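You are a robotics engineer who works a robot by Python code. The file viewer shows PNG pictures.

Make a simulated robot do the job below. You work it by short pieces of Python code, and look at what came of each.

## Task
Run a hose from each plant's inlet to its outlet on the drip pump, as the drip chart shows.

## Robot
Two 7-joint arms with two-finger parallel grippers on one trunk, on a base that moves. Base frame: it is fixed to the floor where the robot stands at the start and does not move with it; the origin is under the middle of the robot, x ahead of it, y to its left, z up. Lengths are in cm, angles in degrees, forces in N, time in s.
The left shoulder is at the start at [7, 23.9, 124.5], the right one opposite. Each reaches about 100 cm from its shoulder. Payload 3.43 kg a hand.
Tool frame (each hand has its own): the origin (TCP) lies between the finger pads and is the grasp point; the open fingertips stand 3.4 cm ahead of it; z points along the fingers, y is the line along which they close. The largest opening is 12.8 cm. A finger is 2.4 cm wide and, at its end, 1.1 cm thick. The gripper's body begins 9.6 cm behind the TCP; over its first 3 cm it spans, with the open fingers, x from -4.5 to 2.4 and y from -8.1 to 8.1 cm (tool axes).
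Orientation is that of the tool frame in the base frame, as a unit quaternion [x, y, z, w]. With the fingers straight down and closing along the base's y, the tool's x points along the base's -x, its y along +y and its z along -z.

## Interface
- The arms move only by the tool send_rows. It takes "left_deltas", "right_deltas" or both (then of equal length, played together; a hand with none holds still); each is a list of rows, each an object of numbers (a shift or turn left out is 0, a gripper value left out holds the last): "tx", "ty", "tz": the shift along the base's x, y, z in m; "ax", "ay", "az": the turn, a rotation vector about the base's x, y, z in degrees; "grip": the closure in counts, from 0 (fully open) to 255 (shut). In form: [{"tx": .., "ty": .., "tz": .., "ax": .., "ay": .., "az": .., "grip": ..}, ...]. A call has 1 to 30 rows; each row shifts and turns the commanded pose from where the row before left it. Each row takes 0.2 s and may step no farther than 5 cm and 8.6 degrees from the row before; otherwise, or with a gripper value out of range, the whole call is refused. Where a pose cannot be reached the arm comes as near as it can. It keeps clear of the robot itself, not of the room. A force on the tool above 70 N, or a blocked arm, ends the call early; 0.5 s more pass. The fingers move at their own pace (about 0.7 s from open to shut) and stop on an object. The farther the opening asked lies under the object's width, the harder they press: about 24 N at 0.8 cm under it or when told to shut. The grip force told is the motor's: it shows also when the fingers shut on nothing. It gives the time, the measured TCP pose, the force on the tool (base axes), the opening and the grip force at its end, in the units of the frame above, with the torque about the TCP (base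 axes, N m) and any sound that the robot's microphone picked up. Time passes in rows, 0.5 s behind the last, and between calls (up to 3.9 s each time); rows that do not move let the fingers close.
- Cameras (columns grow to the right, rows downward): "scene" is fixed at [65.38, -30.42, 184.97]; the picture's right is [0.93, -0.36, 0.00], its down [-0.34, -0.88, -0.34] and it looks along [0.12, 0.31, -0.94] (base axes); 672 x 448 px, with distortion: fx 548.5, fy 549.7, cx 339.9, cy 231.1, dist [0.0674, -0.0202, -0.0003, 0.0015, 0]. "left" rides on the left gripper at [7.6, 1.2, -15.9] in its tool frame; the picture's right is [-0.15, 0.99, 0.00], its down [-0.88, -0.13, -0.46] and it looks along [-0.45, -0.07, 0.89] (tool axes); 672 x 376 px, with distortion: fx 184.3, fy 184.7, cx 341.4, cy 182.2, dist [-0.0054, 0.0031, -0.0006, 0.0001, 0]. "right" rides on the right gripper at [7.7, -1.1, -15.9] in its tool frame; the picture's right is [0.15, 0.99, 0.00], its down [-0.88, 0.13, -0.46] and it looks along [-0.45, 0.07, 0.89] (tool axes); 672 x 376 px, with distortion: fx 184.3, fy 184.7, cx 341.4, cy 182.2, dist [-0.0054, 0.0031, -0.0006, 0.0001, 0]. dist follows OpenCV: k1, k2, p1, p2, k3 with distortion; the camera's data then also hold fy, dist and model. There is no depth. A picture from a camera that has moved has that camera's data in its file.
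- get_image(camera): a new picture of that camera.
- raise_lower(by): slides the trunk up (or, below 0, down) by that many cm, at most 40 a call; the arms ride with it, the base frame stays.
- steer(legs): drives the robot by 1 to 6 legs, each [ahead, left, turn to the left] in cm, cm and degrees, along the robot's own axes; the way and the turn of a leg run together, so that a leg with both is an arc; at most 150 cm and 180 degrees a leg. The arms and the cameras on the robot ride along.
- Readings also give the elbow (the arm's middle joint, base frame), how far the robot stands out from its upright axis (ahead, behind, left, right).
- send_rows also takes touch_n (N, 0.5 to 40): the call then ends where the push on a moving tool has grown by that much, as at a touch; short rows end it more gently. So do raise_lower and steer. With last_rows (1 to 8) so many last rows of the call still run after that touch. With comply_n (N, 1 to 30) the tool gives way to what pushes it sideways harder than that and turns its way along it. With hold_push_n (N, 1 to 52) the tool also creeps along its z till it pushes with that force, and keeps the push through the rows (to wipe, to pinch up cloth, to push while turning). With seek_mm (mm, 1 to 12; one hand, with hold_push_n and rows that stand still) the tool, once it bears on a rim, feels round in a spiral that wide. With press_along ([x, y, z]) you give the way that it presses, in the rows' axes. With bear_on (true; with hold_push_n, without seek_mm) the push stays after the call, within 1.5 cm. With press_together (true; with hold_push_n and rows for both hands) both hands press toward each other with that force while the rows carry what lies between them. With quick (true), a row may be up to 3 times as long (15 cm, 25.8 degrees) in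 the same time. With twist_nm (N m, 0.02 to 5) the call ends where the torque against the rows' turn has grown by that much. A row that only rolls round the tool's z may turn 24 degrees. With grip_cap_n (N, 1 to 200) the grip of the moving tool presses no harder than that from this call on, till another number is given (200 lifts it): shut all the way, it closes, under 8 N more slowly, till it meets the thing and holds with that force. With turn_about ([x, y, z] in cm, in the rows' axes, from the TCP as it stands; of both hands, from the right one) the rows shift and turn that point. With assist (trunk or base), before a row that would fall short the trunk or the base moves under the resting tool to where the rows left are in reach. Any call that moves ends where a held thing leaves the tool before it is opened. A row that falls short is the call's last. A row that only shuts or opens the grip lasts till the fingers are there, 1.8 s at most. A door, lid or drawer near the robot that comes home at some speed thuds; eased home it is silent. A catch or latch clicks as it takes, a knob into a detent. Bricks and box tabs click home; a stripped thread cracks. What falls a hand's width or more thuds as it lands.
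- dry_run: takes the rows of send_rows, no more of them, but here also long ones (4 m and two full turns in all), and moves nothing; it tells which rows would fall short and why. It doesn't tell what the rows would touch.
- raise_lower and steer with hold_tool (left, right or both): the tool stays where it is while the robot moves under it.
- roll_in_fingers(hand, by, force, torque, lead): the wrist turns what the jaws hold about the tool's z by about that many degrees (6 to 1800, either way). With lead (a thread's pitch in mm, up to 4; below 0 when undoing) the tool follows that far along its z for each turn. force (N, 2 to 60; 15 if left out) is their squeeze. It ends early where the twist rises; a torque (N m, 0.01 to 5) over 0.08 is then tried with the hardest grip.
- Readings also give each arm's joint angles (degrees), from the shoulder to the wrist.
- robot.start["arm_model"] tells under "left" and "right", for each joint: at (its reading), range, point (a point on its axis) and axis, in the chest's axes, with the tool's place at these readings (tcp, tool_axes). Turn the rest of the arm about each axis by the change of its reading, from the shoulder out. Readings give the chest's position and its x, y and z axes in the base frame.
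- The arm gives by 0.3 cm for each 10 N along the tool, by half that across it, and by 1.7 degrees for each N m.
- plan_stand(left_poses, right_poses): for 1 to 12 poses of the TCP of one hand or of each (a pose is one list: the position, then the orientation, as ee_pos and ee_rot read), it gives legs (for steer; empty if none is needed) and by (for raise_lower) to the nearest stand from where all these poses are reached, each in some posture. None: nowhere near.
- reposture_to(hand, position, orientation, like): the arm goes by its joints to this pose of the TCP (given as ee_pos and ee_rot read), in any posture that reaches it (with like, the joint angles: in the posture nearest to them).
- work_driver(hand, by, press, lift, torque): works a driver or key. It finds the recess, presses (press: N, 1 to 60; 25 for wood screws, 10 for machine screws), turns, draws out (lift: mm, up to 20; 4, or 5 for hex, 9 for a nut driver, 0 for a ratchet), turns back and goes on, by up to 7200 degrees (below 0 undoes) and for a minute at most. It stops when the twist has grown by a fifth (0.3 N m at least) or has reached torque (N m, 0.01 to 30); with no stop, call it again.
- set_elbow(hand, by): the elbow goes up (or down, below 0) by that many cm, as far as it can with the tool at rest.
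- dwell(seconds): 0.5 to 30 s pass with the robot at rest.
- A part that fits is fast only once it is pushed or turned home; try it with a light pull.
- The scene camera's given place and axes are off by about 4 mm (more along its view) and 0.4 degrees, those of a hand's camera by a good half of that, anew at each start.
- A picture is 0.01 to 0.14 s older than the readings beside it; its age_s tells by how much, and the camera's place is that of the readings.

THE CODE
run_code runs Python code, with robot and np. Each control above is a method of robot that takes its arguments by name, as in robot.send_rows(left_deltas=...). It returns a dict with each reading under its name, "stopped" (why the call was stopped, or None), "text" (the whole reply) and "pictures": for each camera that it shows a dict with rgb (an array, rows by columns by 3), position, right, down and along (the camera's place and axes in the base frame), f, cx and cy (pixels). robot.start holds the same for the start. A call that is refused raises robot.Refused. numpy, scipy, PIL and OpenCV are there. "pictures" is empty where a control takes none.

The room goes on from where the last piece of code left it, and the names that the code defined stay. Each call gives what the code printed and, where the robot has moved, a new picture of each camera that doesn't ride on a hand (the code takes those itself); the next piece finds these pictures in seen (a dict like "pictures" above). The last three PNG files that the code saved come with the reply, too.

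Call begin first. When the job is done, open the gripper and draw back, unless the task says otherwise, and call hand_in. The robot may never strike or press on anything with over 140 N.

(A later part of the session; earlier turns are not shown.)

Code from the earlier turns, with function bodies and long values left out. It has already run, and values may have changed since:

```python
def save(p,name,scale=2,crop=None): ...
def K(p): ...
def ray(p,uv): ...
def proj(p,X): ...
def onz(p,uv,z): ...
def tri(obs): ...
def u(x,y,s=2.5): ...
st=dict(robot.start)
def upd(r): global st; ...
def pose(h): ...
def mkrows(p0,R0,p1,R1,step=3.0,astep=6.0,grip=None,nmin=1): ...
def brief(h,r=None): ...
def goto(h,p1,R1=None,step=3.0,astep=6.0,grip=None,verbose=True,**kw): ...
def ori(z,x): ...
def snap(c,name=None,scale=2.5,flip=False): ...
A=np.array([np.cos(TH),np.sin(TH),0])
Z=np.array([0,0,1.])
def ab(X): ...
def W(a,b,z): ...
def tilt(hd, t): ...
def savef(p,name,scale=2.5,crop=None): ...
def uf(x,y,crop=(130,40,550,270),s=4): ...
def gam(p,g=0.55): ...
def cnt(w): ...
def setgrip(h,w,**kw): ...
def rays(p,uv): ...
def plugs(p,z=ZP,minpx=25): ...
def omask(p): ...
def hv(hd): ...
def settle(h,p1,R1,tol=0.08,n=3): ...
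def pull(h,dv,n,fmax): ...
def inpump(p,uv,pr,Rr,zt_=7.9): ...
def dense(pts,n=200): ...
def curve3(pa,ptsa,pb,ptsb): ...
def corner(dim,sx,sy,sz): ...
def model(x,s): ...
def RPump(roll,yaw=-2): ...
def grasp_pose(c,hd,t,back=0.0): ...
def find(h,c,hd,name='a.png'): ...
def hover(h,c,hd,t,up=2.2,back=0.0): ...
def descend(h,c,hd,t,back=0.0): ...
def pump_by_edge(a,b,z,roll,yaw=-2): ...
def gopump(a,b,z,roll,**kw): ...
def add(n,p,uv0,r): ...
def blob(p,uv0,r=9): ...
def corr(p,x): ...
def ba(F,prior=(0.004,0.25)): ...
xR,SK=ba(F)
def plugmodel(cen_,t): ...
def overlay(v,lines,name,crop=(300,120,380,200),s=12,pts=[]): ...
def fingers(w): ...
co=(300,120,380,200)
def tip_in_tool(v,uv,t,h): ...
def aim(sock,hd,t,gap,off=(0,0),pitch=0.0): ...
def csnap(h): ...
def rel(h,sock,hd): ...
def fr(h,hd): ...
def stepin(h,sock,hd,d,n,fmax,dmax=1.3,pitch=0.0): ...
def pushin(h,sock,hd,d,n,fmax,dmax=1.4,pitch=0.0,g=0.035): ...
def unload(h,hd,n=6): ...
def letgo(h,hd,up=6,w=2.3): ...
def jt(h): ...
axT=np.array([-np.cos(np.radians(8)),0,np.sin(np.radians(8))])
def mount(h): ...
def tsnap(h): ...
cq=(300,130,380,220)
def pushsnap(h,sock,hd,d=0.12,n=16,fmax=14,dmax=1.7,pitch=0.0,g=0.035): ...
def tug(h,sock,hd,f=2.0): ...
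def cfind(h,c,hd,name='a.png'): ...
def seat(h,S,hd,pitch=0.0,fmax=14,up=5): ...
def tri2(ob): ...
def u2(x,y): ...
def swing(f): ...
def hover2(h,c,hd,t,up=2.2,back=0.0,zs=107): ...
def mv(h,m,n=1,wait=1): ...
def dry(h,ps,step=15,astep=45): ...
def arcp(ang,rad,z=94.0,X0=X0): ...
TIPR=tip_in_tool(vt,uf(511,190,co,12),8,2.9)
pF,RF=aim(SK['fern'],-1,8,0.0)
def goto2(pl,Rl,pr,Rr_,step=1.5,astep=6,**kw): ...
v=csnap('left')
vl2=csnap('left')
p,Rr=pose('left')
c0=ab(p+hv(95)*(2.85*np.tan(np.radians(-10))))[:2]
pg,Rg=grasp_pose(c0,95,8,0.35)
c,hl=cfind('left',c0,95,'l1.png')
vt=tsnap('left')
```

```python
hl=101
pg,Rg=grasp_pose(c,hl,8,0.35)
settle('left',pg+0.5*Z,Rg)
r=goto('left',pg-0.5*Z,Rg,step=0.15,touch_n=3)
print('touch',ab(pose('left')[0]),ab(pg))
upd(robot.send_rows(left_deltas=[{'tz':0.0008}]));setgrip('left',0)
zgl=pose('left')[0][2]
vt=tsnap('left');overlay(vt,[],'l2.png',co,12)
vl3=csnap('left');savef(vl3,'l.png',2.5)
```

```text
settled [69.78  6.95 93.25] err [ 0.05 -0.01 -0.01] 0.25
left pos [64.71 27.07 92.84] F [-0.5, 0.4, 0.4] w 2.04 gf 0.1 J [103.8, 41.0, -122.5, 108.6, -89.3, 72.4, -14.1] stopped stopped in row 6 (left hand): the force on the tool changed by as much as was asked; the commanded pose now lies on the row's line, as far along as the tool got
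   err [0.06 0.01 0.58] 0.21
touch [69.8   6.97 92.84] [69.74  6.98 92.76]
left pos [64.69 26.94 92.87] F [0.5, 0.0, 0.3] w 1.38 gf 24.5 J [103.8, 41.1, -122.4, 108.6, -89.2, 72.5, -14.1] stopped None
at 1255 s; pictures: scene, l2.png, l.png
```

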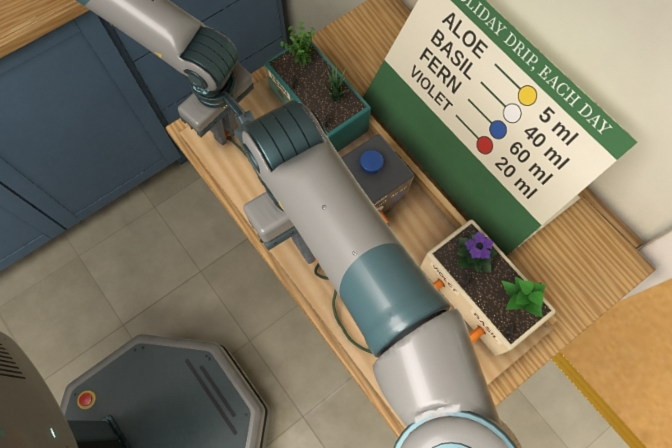

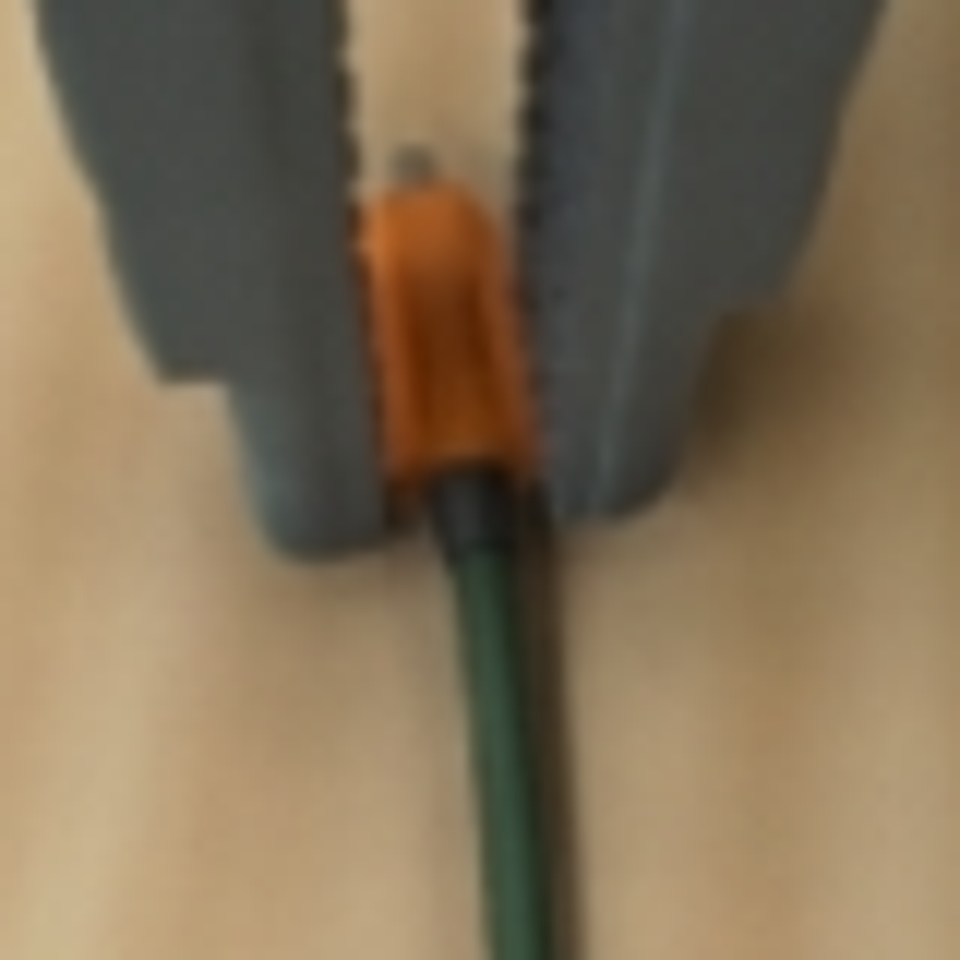

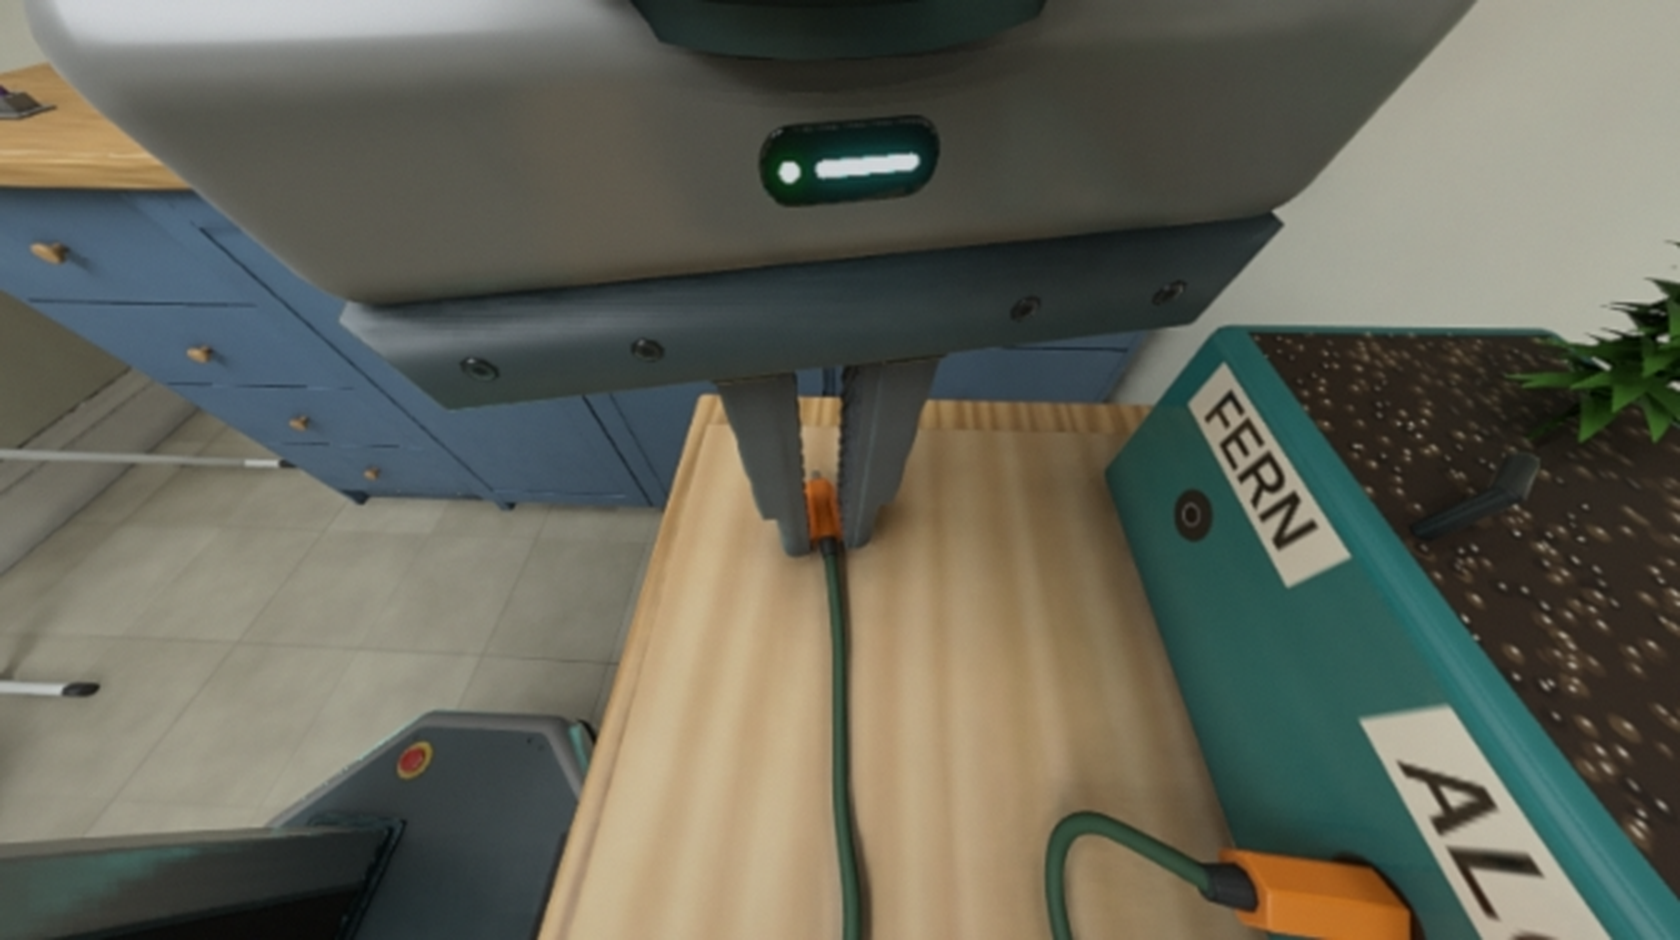

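```python
TIPL=tip_in_tool(vt,uf(411,148,co,12),8,zgl-89.85);print(TIPL)
TIP=TIPL.copy();TIP[1]=0;TIP[0]=-2.72
dn=np.array([np.sin(np.radians(8)),0,np.cos(np.radians(8))]);TIP[2]=(zgl-89.85-TIP[0]*dn[0])/dn[2];print(TIP)
S=SK['fern']+0.03*Z;hd=-1
p_,R_=aim(S,hd,8,2.0);print(ab(p_))
p,Rr=pose('left')
goto('left',p+4*Z,Rr,step=1,verbose=False)
goto('left',W(72,6,97.5),tilt(45,8),step=1,astep=5,verbose=False)
goto('left',W(74.5,6,97),tilt(hd,8),step=1,astep=5)
goto('left',p_,R_,step=0.5,touch_n=3,verbose=False);settle('left',p_,R_)
vt=tsnap('left');overlay(vt,[[TIP-4*axT,TIP+4*axT]],'l2.png',cq,12,pts=[TIP])
vl4=csnap('left');overlay(vl4,[],'l.png',(240,90,440,250),6,pts=[SK['fern']])
```

```text
[-2.86  0.07  3.45]
[-2.72  0.    3.43]
[77.28  5.99 96.4 ]
left pos [69.5  27.39 97.28] F [0.4, 0.0, 0.1] w 1.38 gf 23.8 J [105.9, 44.8, -117.9, 108.2, -92.0, 67.0, -118.5] stopped None
   err [ 0.01 -0.13  0.28] 0.34
settled [77.13  5.93 96.35] err [-0.12 -0.11 -0.05] 0.2
at 1266 s; pictures: scene, l2.png, l.png
```

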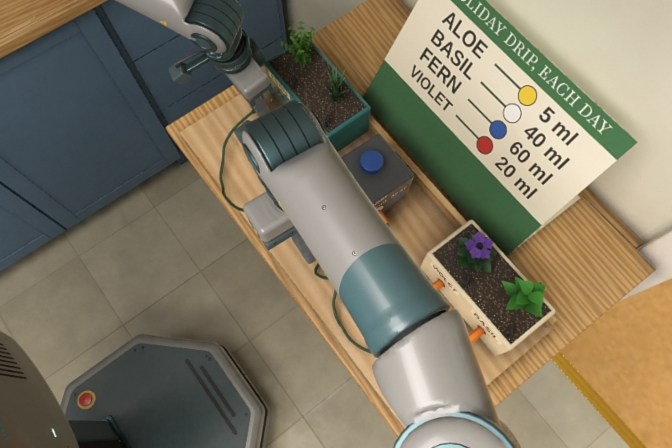

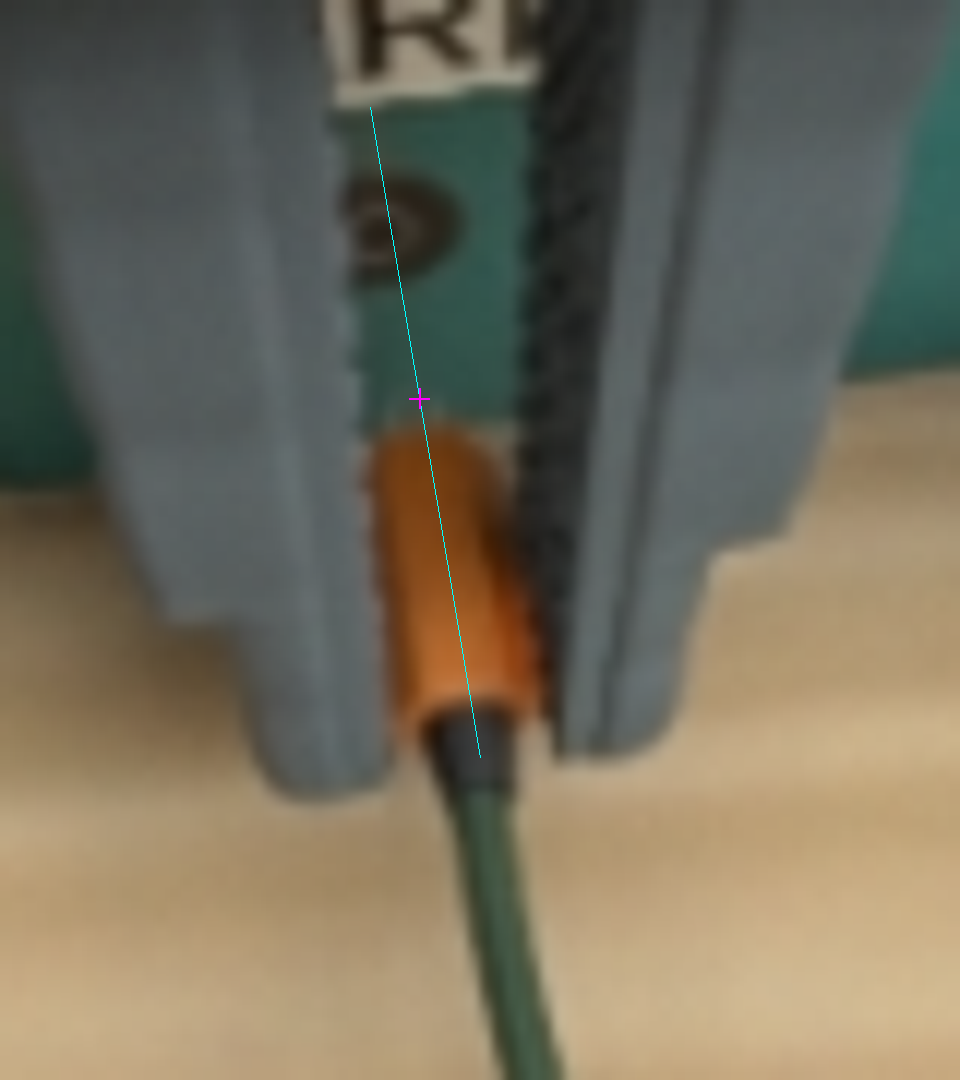

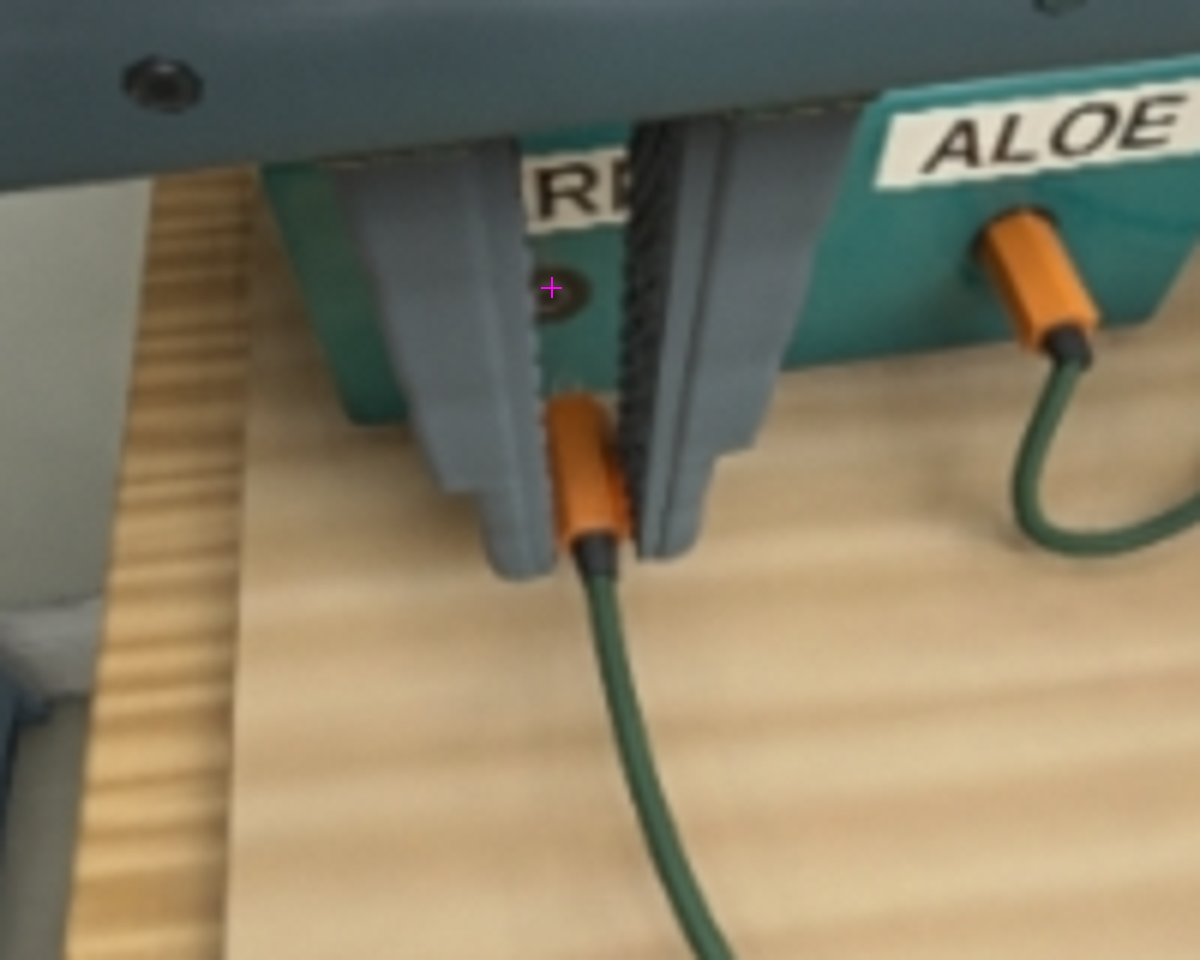

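```python
stepin('left',S,hd,0.42,4,3)
vt=tsnap('left');overlay(vt,[[TIP-4*axT,TIP+4*axT]],'l2.png',cq,12,pts=[])
vl5=csnap('left');overlay(vl5,[],'l.png',cq,12,pts=[SK['fern']])
```

```text
depth,left,up [-1.65 -0.08 -0.12] F [-0.1   0.03  0.2 ] [] 
depth,left,up [-1.42  0.12  0.08] F [ 0.38 -0.11  0.3 ] [] 
depth,left,up [-1.01  0.13 -0.03] F [ 1.03 -0.4  -1.2 ] [] 
depth,left,up [-0.49 -0.02  0.07] F [-0.4 -0.3  0.2] []
at 1269 s; pictures: scene, l2.png, l.png
```

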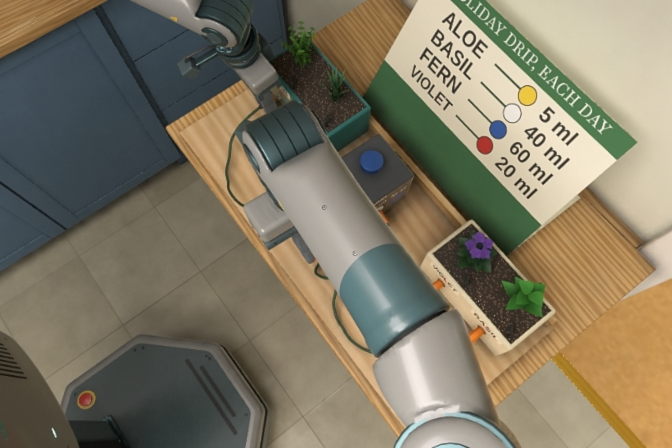

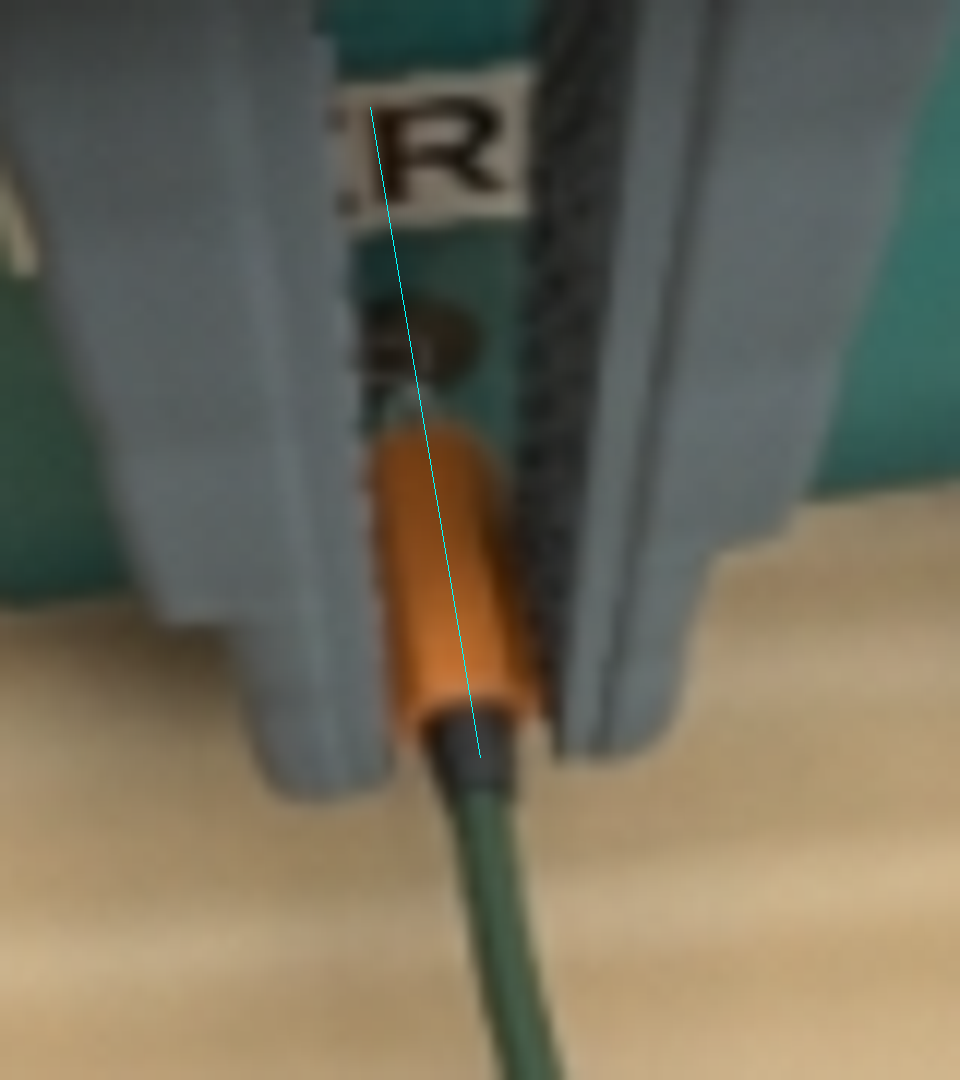

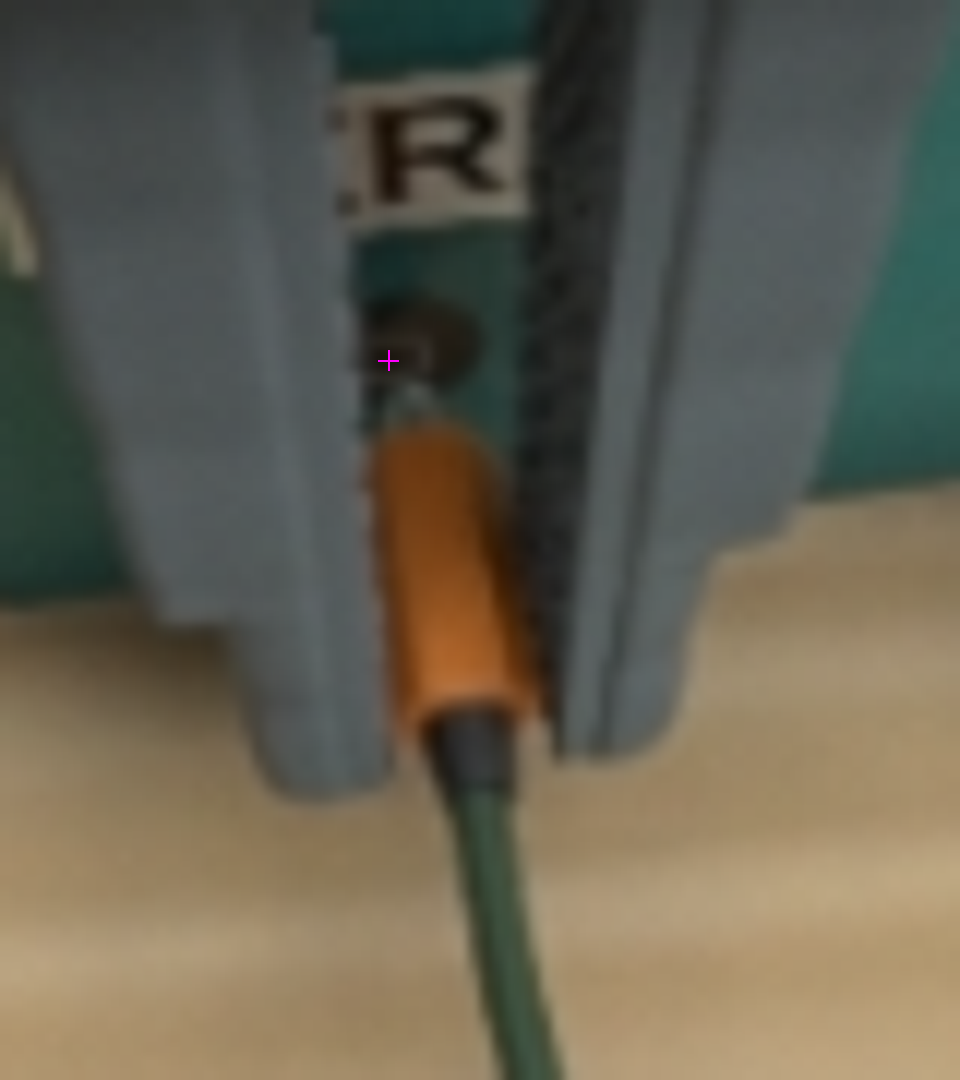

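```python
mv('left',0.05*hv(hd+90))
stepin('left',S,hd,0.15,9,3)
vt=tsnap('left');overlay(vt,[],'l2.png',cq,12,pts=[])
```

```text
depth,left,up [-0.35 -0.06  0.04] F [-0.03  0.63 -0.4 ] [] 
depth,left,up [-0.15  0.04 -0.15] F [-0.55 -0.47 -0.5 ] [] 
depth,left,up [-0.07 -0.05 -0.06] F [ 0.23  0.45 -1.2 ] [] 
depth,left,up [ 0.13 -0.14 -0.08] F [-2.28  0.03 -0.6 ] [] 
depth,left,up [ 0.21 -0.05 -0.18] F [-3.12  0.37 -0.3 ] []
at 1273 s; pictures: scene, l2.png
```

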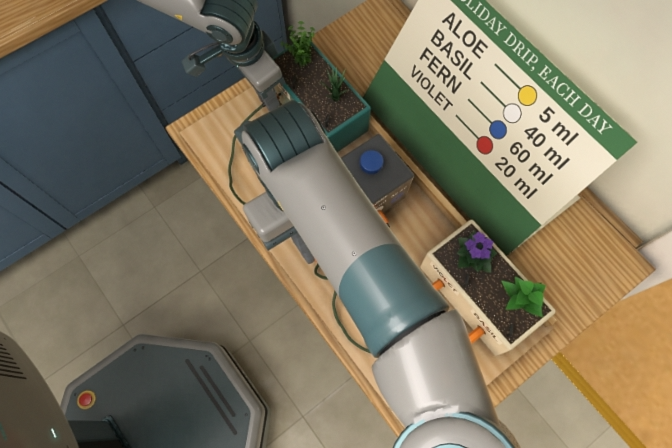

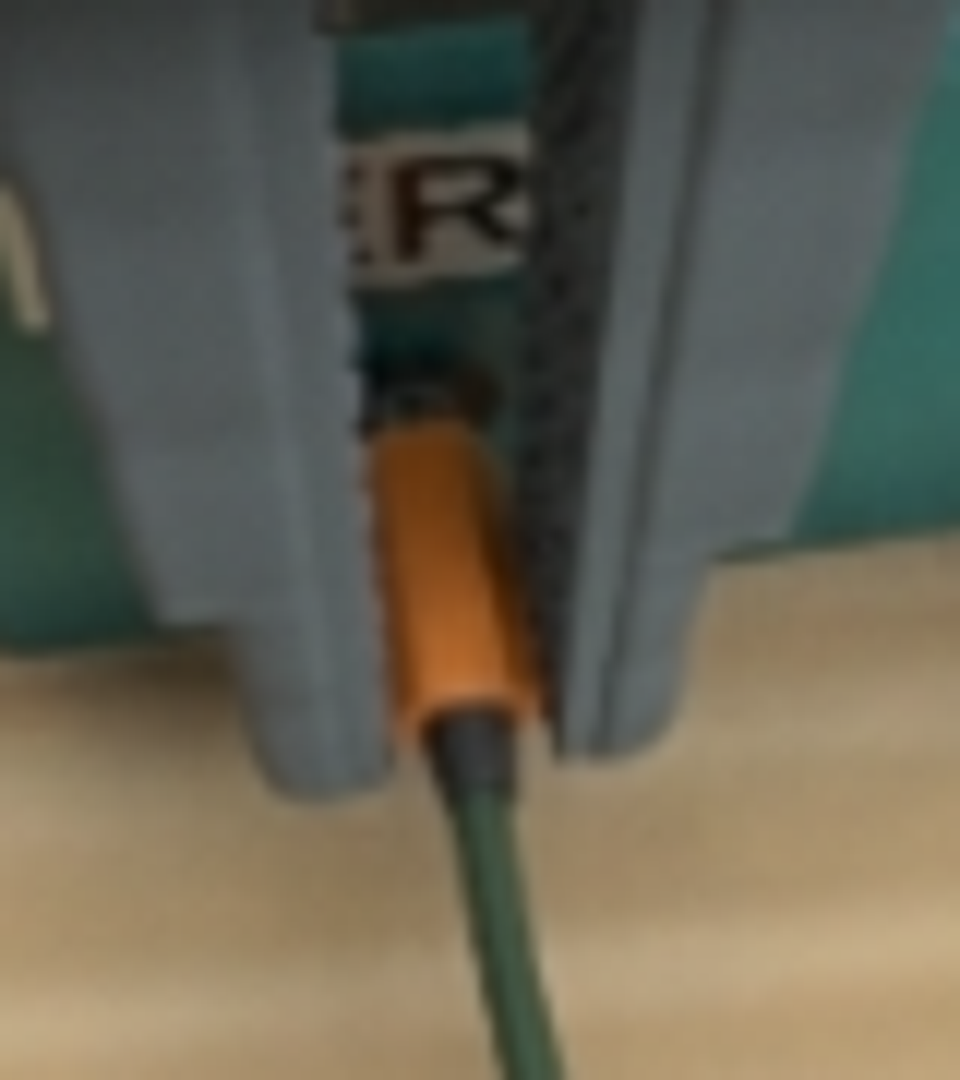

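```python
ok=seat('left',S,hd,fmax=11,up=6)
print(ok)
```

```text
depth,left,up [ 0.25 -0.06 -0.19] F [-3.47  2.04  1.3 ] [] 
depth,left,up [ 0.43 -0.03 -0.06] F [-5.58  0.14  0.9 ] [] 
depth,left,up [ 0.45 -0.03 -0.07] F [-6.03  0.38 -0.2 ] [] 
depth,left,up [ 0.48  0.14 -0.1 ] F [-7.61  0.31 -1.8 ] [] 
depth,left,up [ 0.45  0.11 -0.11] F [-8.64 -0.02 -0.1 ] [] 
depth,left,up [ 0.88  0.12 -0.07] F [-7.32  0.95 -1.1 ] ['heard: snap'] 
depth,left,up [ 0.93  0.03 -0.05] F [-6.99  0.65  0.2 ] [] 
depth,left,up [ 0.96  0.02 -0.05] F [-7.17  1.12  0.5 ] [] 
depth,left,up [ 0.97  0.02 -0.05] F [-8.13 -0.79 -0.7 ] [] 
tug [ 0.97  0.04 -0.05] -7.66 []
tug [ 0.98  0.04 -0.05] -6.53 []
tug [ 0.98  0.04 -0.05] -6.16 []
tug [ 0.98  0.04 -0.05] -3.07 []
tug [ 0.99  0.05 -0.05] 0.71 []
tug [ 0.98  0.04 -0.04] 4.11 []
mean F [ 4.62 -0.07 -0.74]
mean F [ 1.51 -1.17  0.53]
mean F [-1.31 -0.44  0.9 ]
mean F [ 0.71 -2.07 -4.84]
mean F [ 2.28  0.02 -0.29]
mean F [ 1.04 -0.98  0.49]
left pos [75.02 29.26 96.07] F [0.3, -0.1, 0.2] w 2.27 gf 0.0 J [103.4, 40.0, -117.5, 95.5, -88.1, 65.7, -126.2] stopped None
left pos [ 74.22  28.86 102.13] F [0.4, 0.4, 0.1] w 2.27 gf 0.1 J [108.3, 41.5, -115.1, 97.8, -84.7, 71.0, -126.6] stopped None
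   err [-0.02 -0.17  0.12] 0.21
True
at 1298 s; pictures: scene, r0.png, r.png
```

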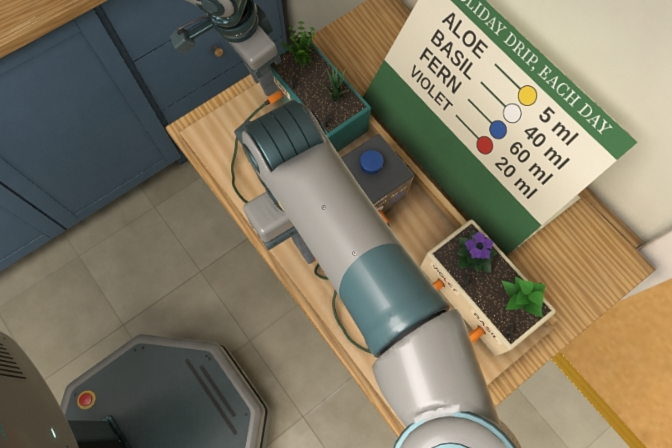

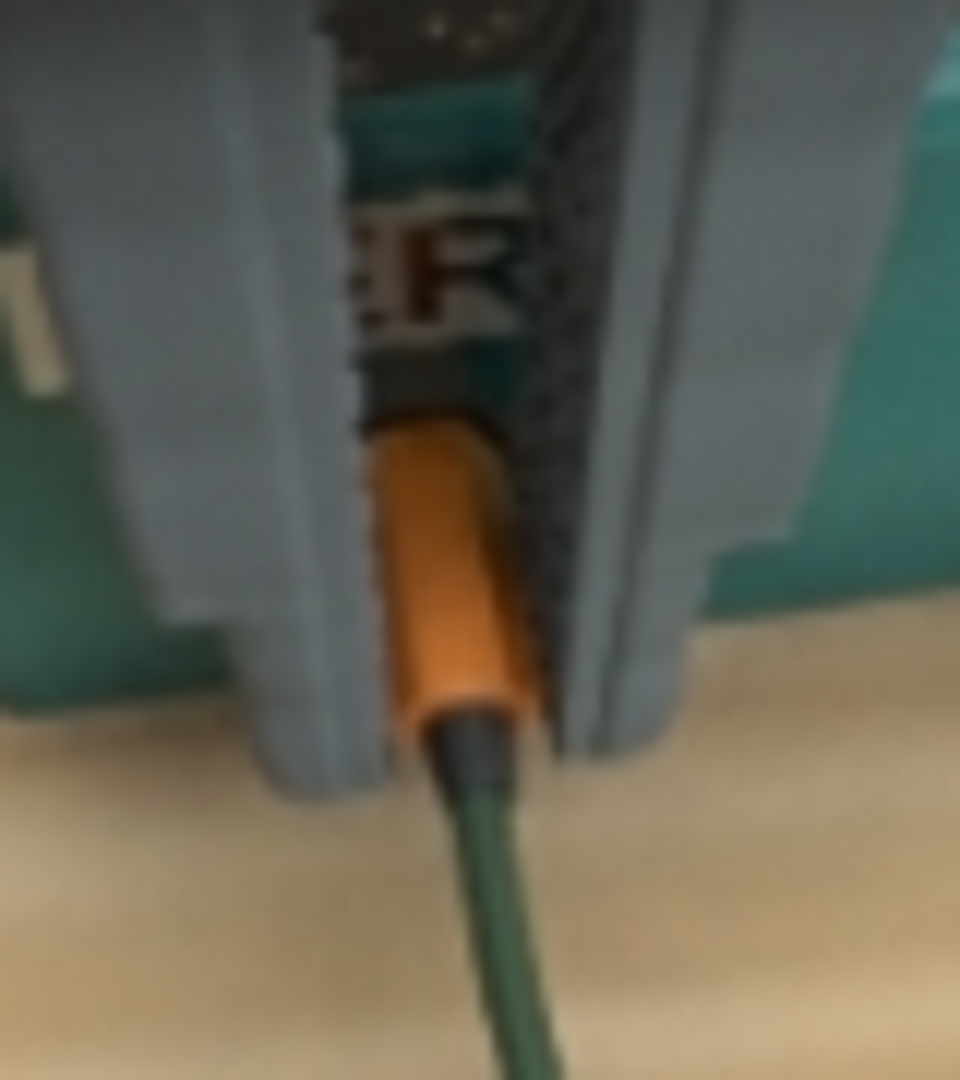

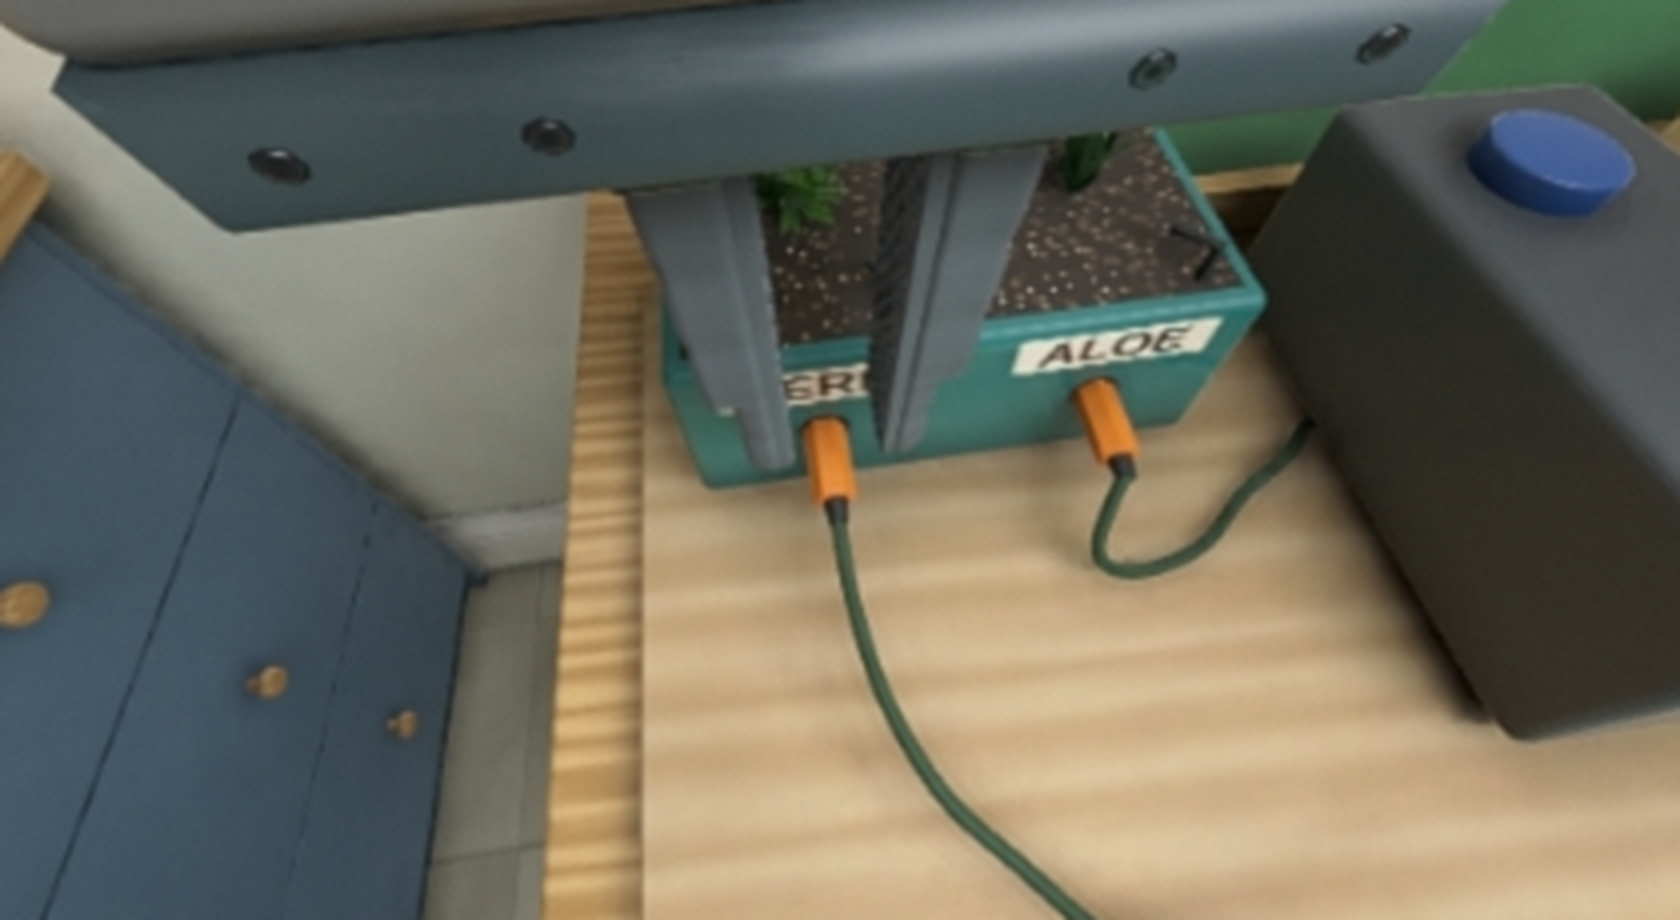

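```python
p,Rr=pose('left')
goto('left',W(74,8,110),Rr,step=1.5,verbose=False)
goto('left',W(68,22,116),tilt(0,8),step=2)
TIP=TIPR.copy()
path=[(W(67,-20,120),tilt(-100,8)),(W(70,-12,126),tilt(-120,8)),(W(72,-11,127),tilt(-190,8)),(W(73,-11,127),tilt(-270,8)),(W(76,-22,120),tilt(-270,8)),(W(78,-30,111),tilt(-270,8)),(W(86,-31,104),tilt(-270,8)),(W(86,-28,96.3),tilt(-270,8)),(W(86,-26,96.3),tilt(-270,8))]
dry('right',path)
```

```text
left pos [ 58.48  40.81 115.89] F [0.3, -0.1, 0.7] w 2.27 gf 0.0 J [126.6, 66.2, -112.7, 109.6, -78.3, 89.6, -138.8] stopped None
   err [-0.12 -0.11 -0.11] 0.39
11 every row is in reach
at 1303 s; pictures: scene
```

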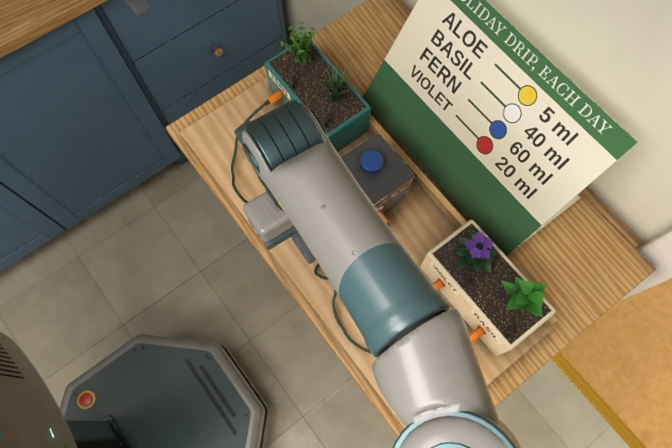

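```python
for p_,R_ in path[:4]:
    r=goto('right',p_,R_,step=0.5,astep=5,touch_n=4,verbose=False)
    print(ab(pose('right')[0]),st['right_force'],st['right_elbow'],r['stopped'])
    if r['stopped']: break
v=csnap('left');savef(v,'l.png',2.5)
v=csnap('right');savef(v,'r.png',2.5)
```

```text
[ 66.97 -20.02 119.81] [-0.5, 0.3, -0.7] [70.7, -30.26, 141.68] None
[ 69.95 -11.75 126.16] [-0.1, 0.5, -0.1] [66.56, -21.31, 144.48] None
[ 72.07 -11.12 127.05] [0.2, -0.3, 0.2] [65.7, -21.97, 146.23] None
[ 72.83 -10.99 126.92] [0.5, 0.0, -0.4] [63.03, -24.96, 151.55] None
at 1320 s; pictures: scene, l.png, r.png
```

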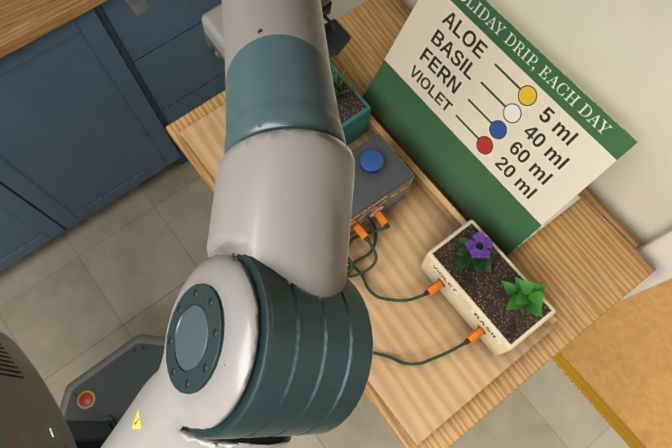

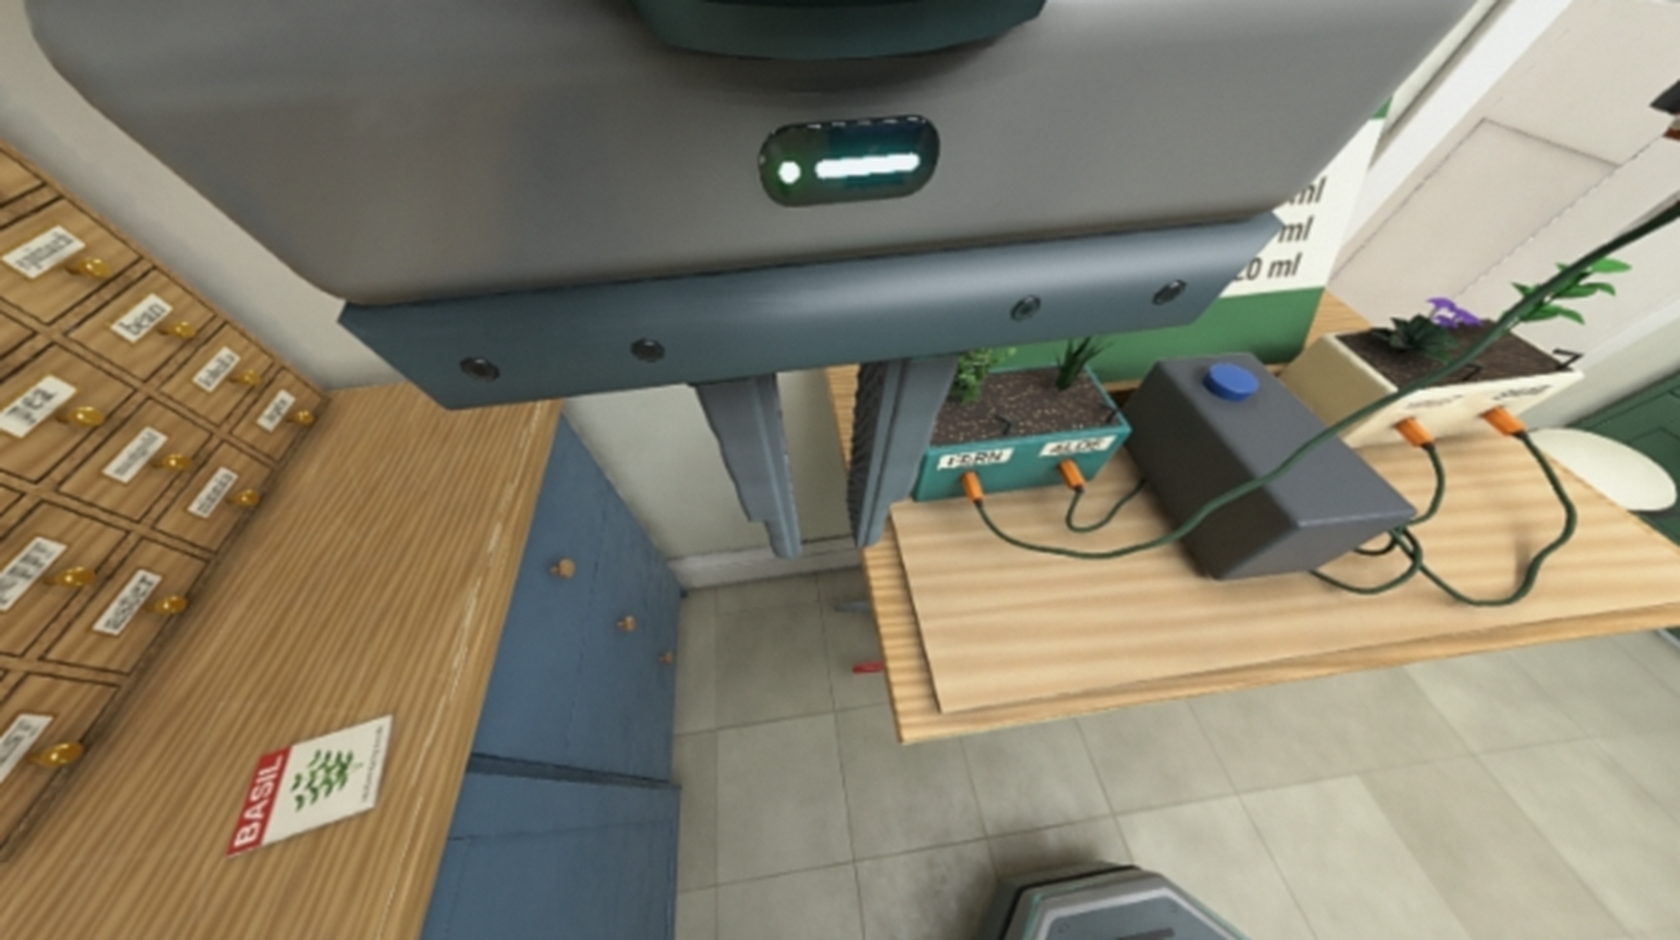

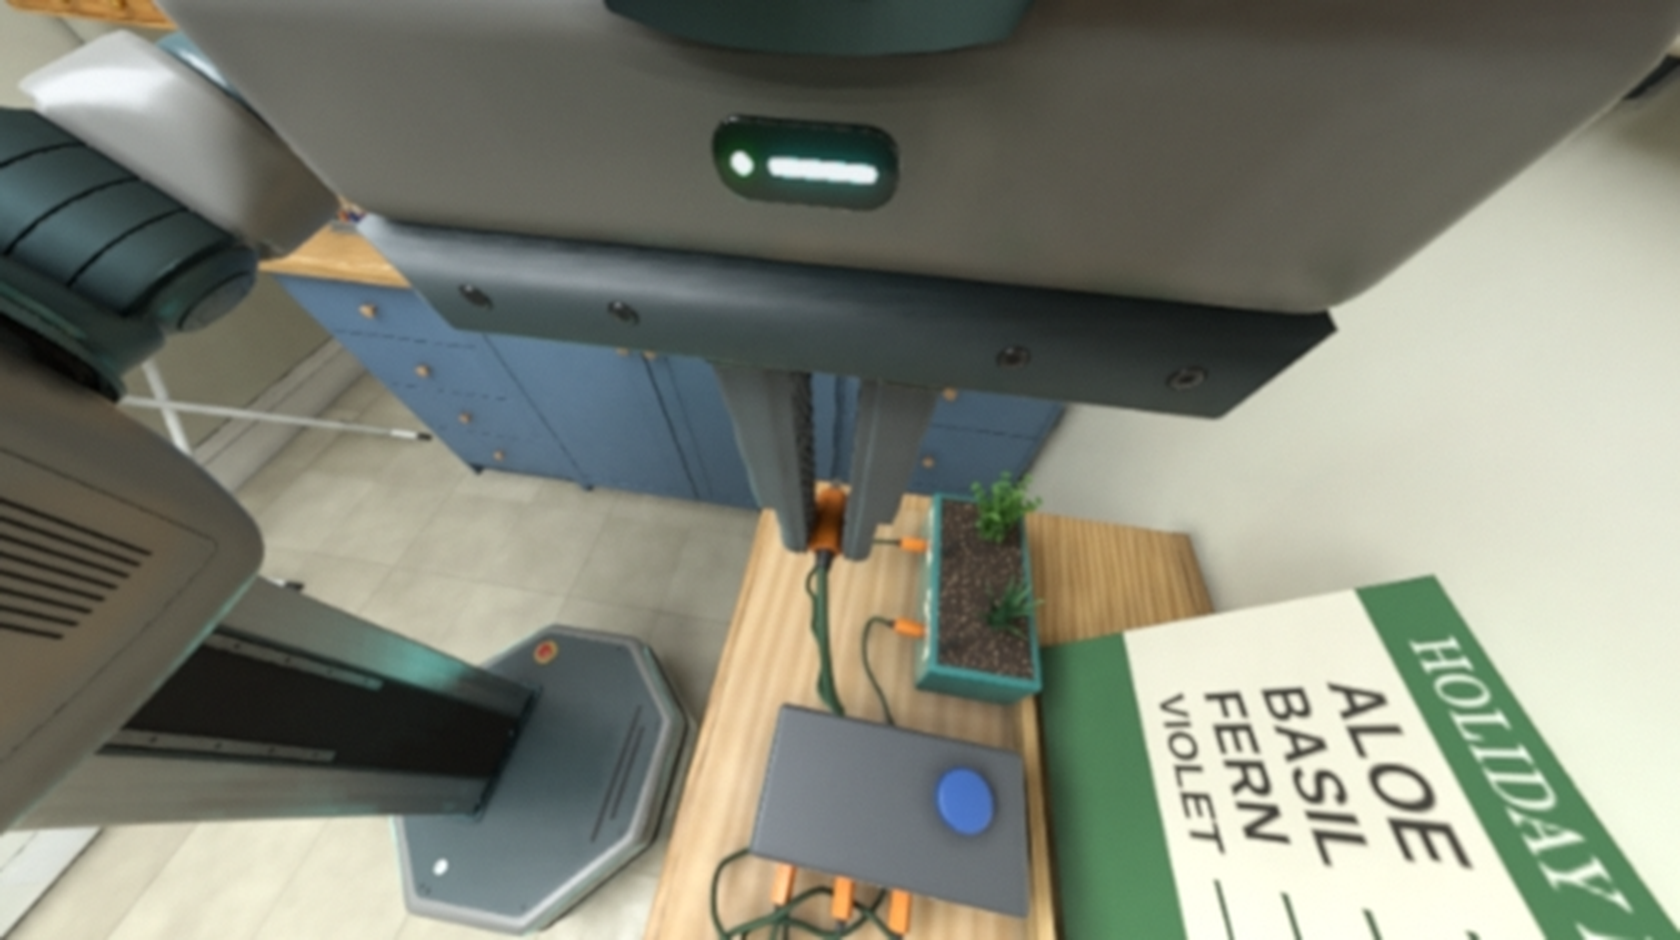

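```python
for p_,R_ in path[4:6]:
    r=goto('right',p_,R_,step=0.5,astep=5,touch_n=3,verbose=False)
    print(ab(pose('right')[0]),st['right_force'],r['stopped'])
    if r['stopped']: break
v=csnap('left');savef(v,'l.png',4,(0,60,336,300))
v=csnap('right');savef(v,'r.png',2.5);vb1=v
```

```text
[ 75.92 -22.08 120.01] [-0.4, -0.1, -0.2] None
[ 77.86 -30.01 110.87] [0.2, 0.6, 0.3] None
at 1332 s; pictures: scene, l.png, r.png
```

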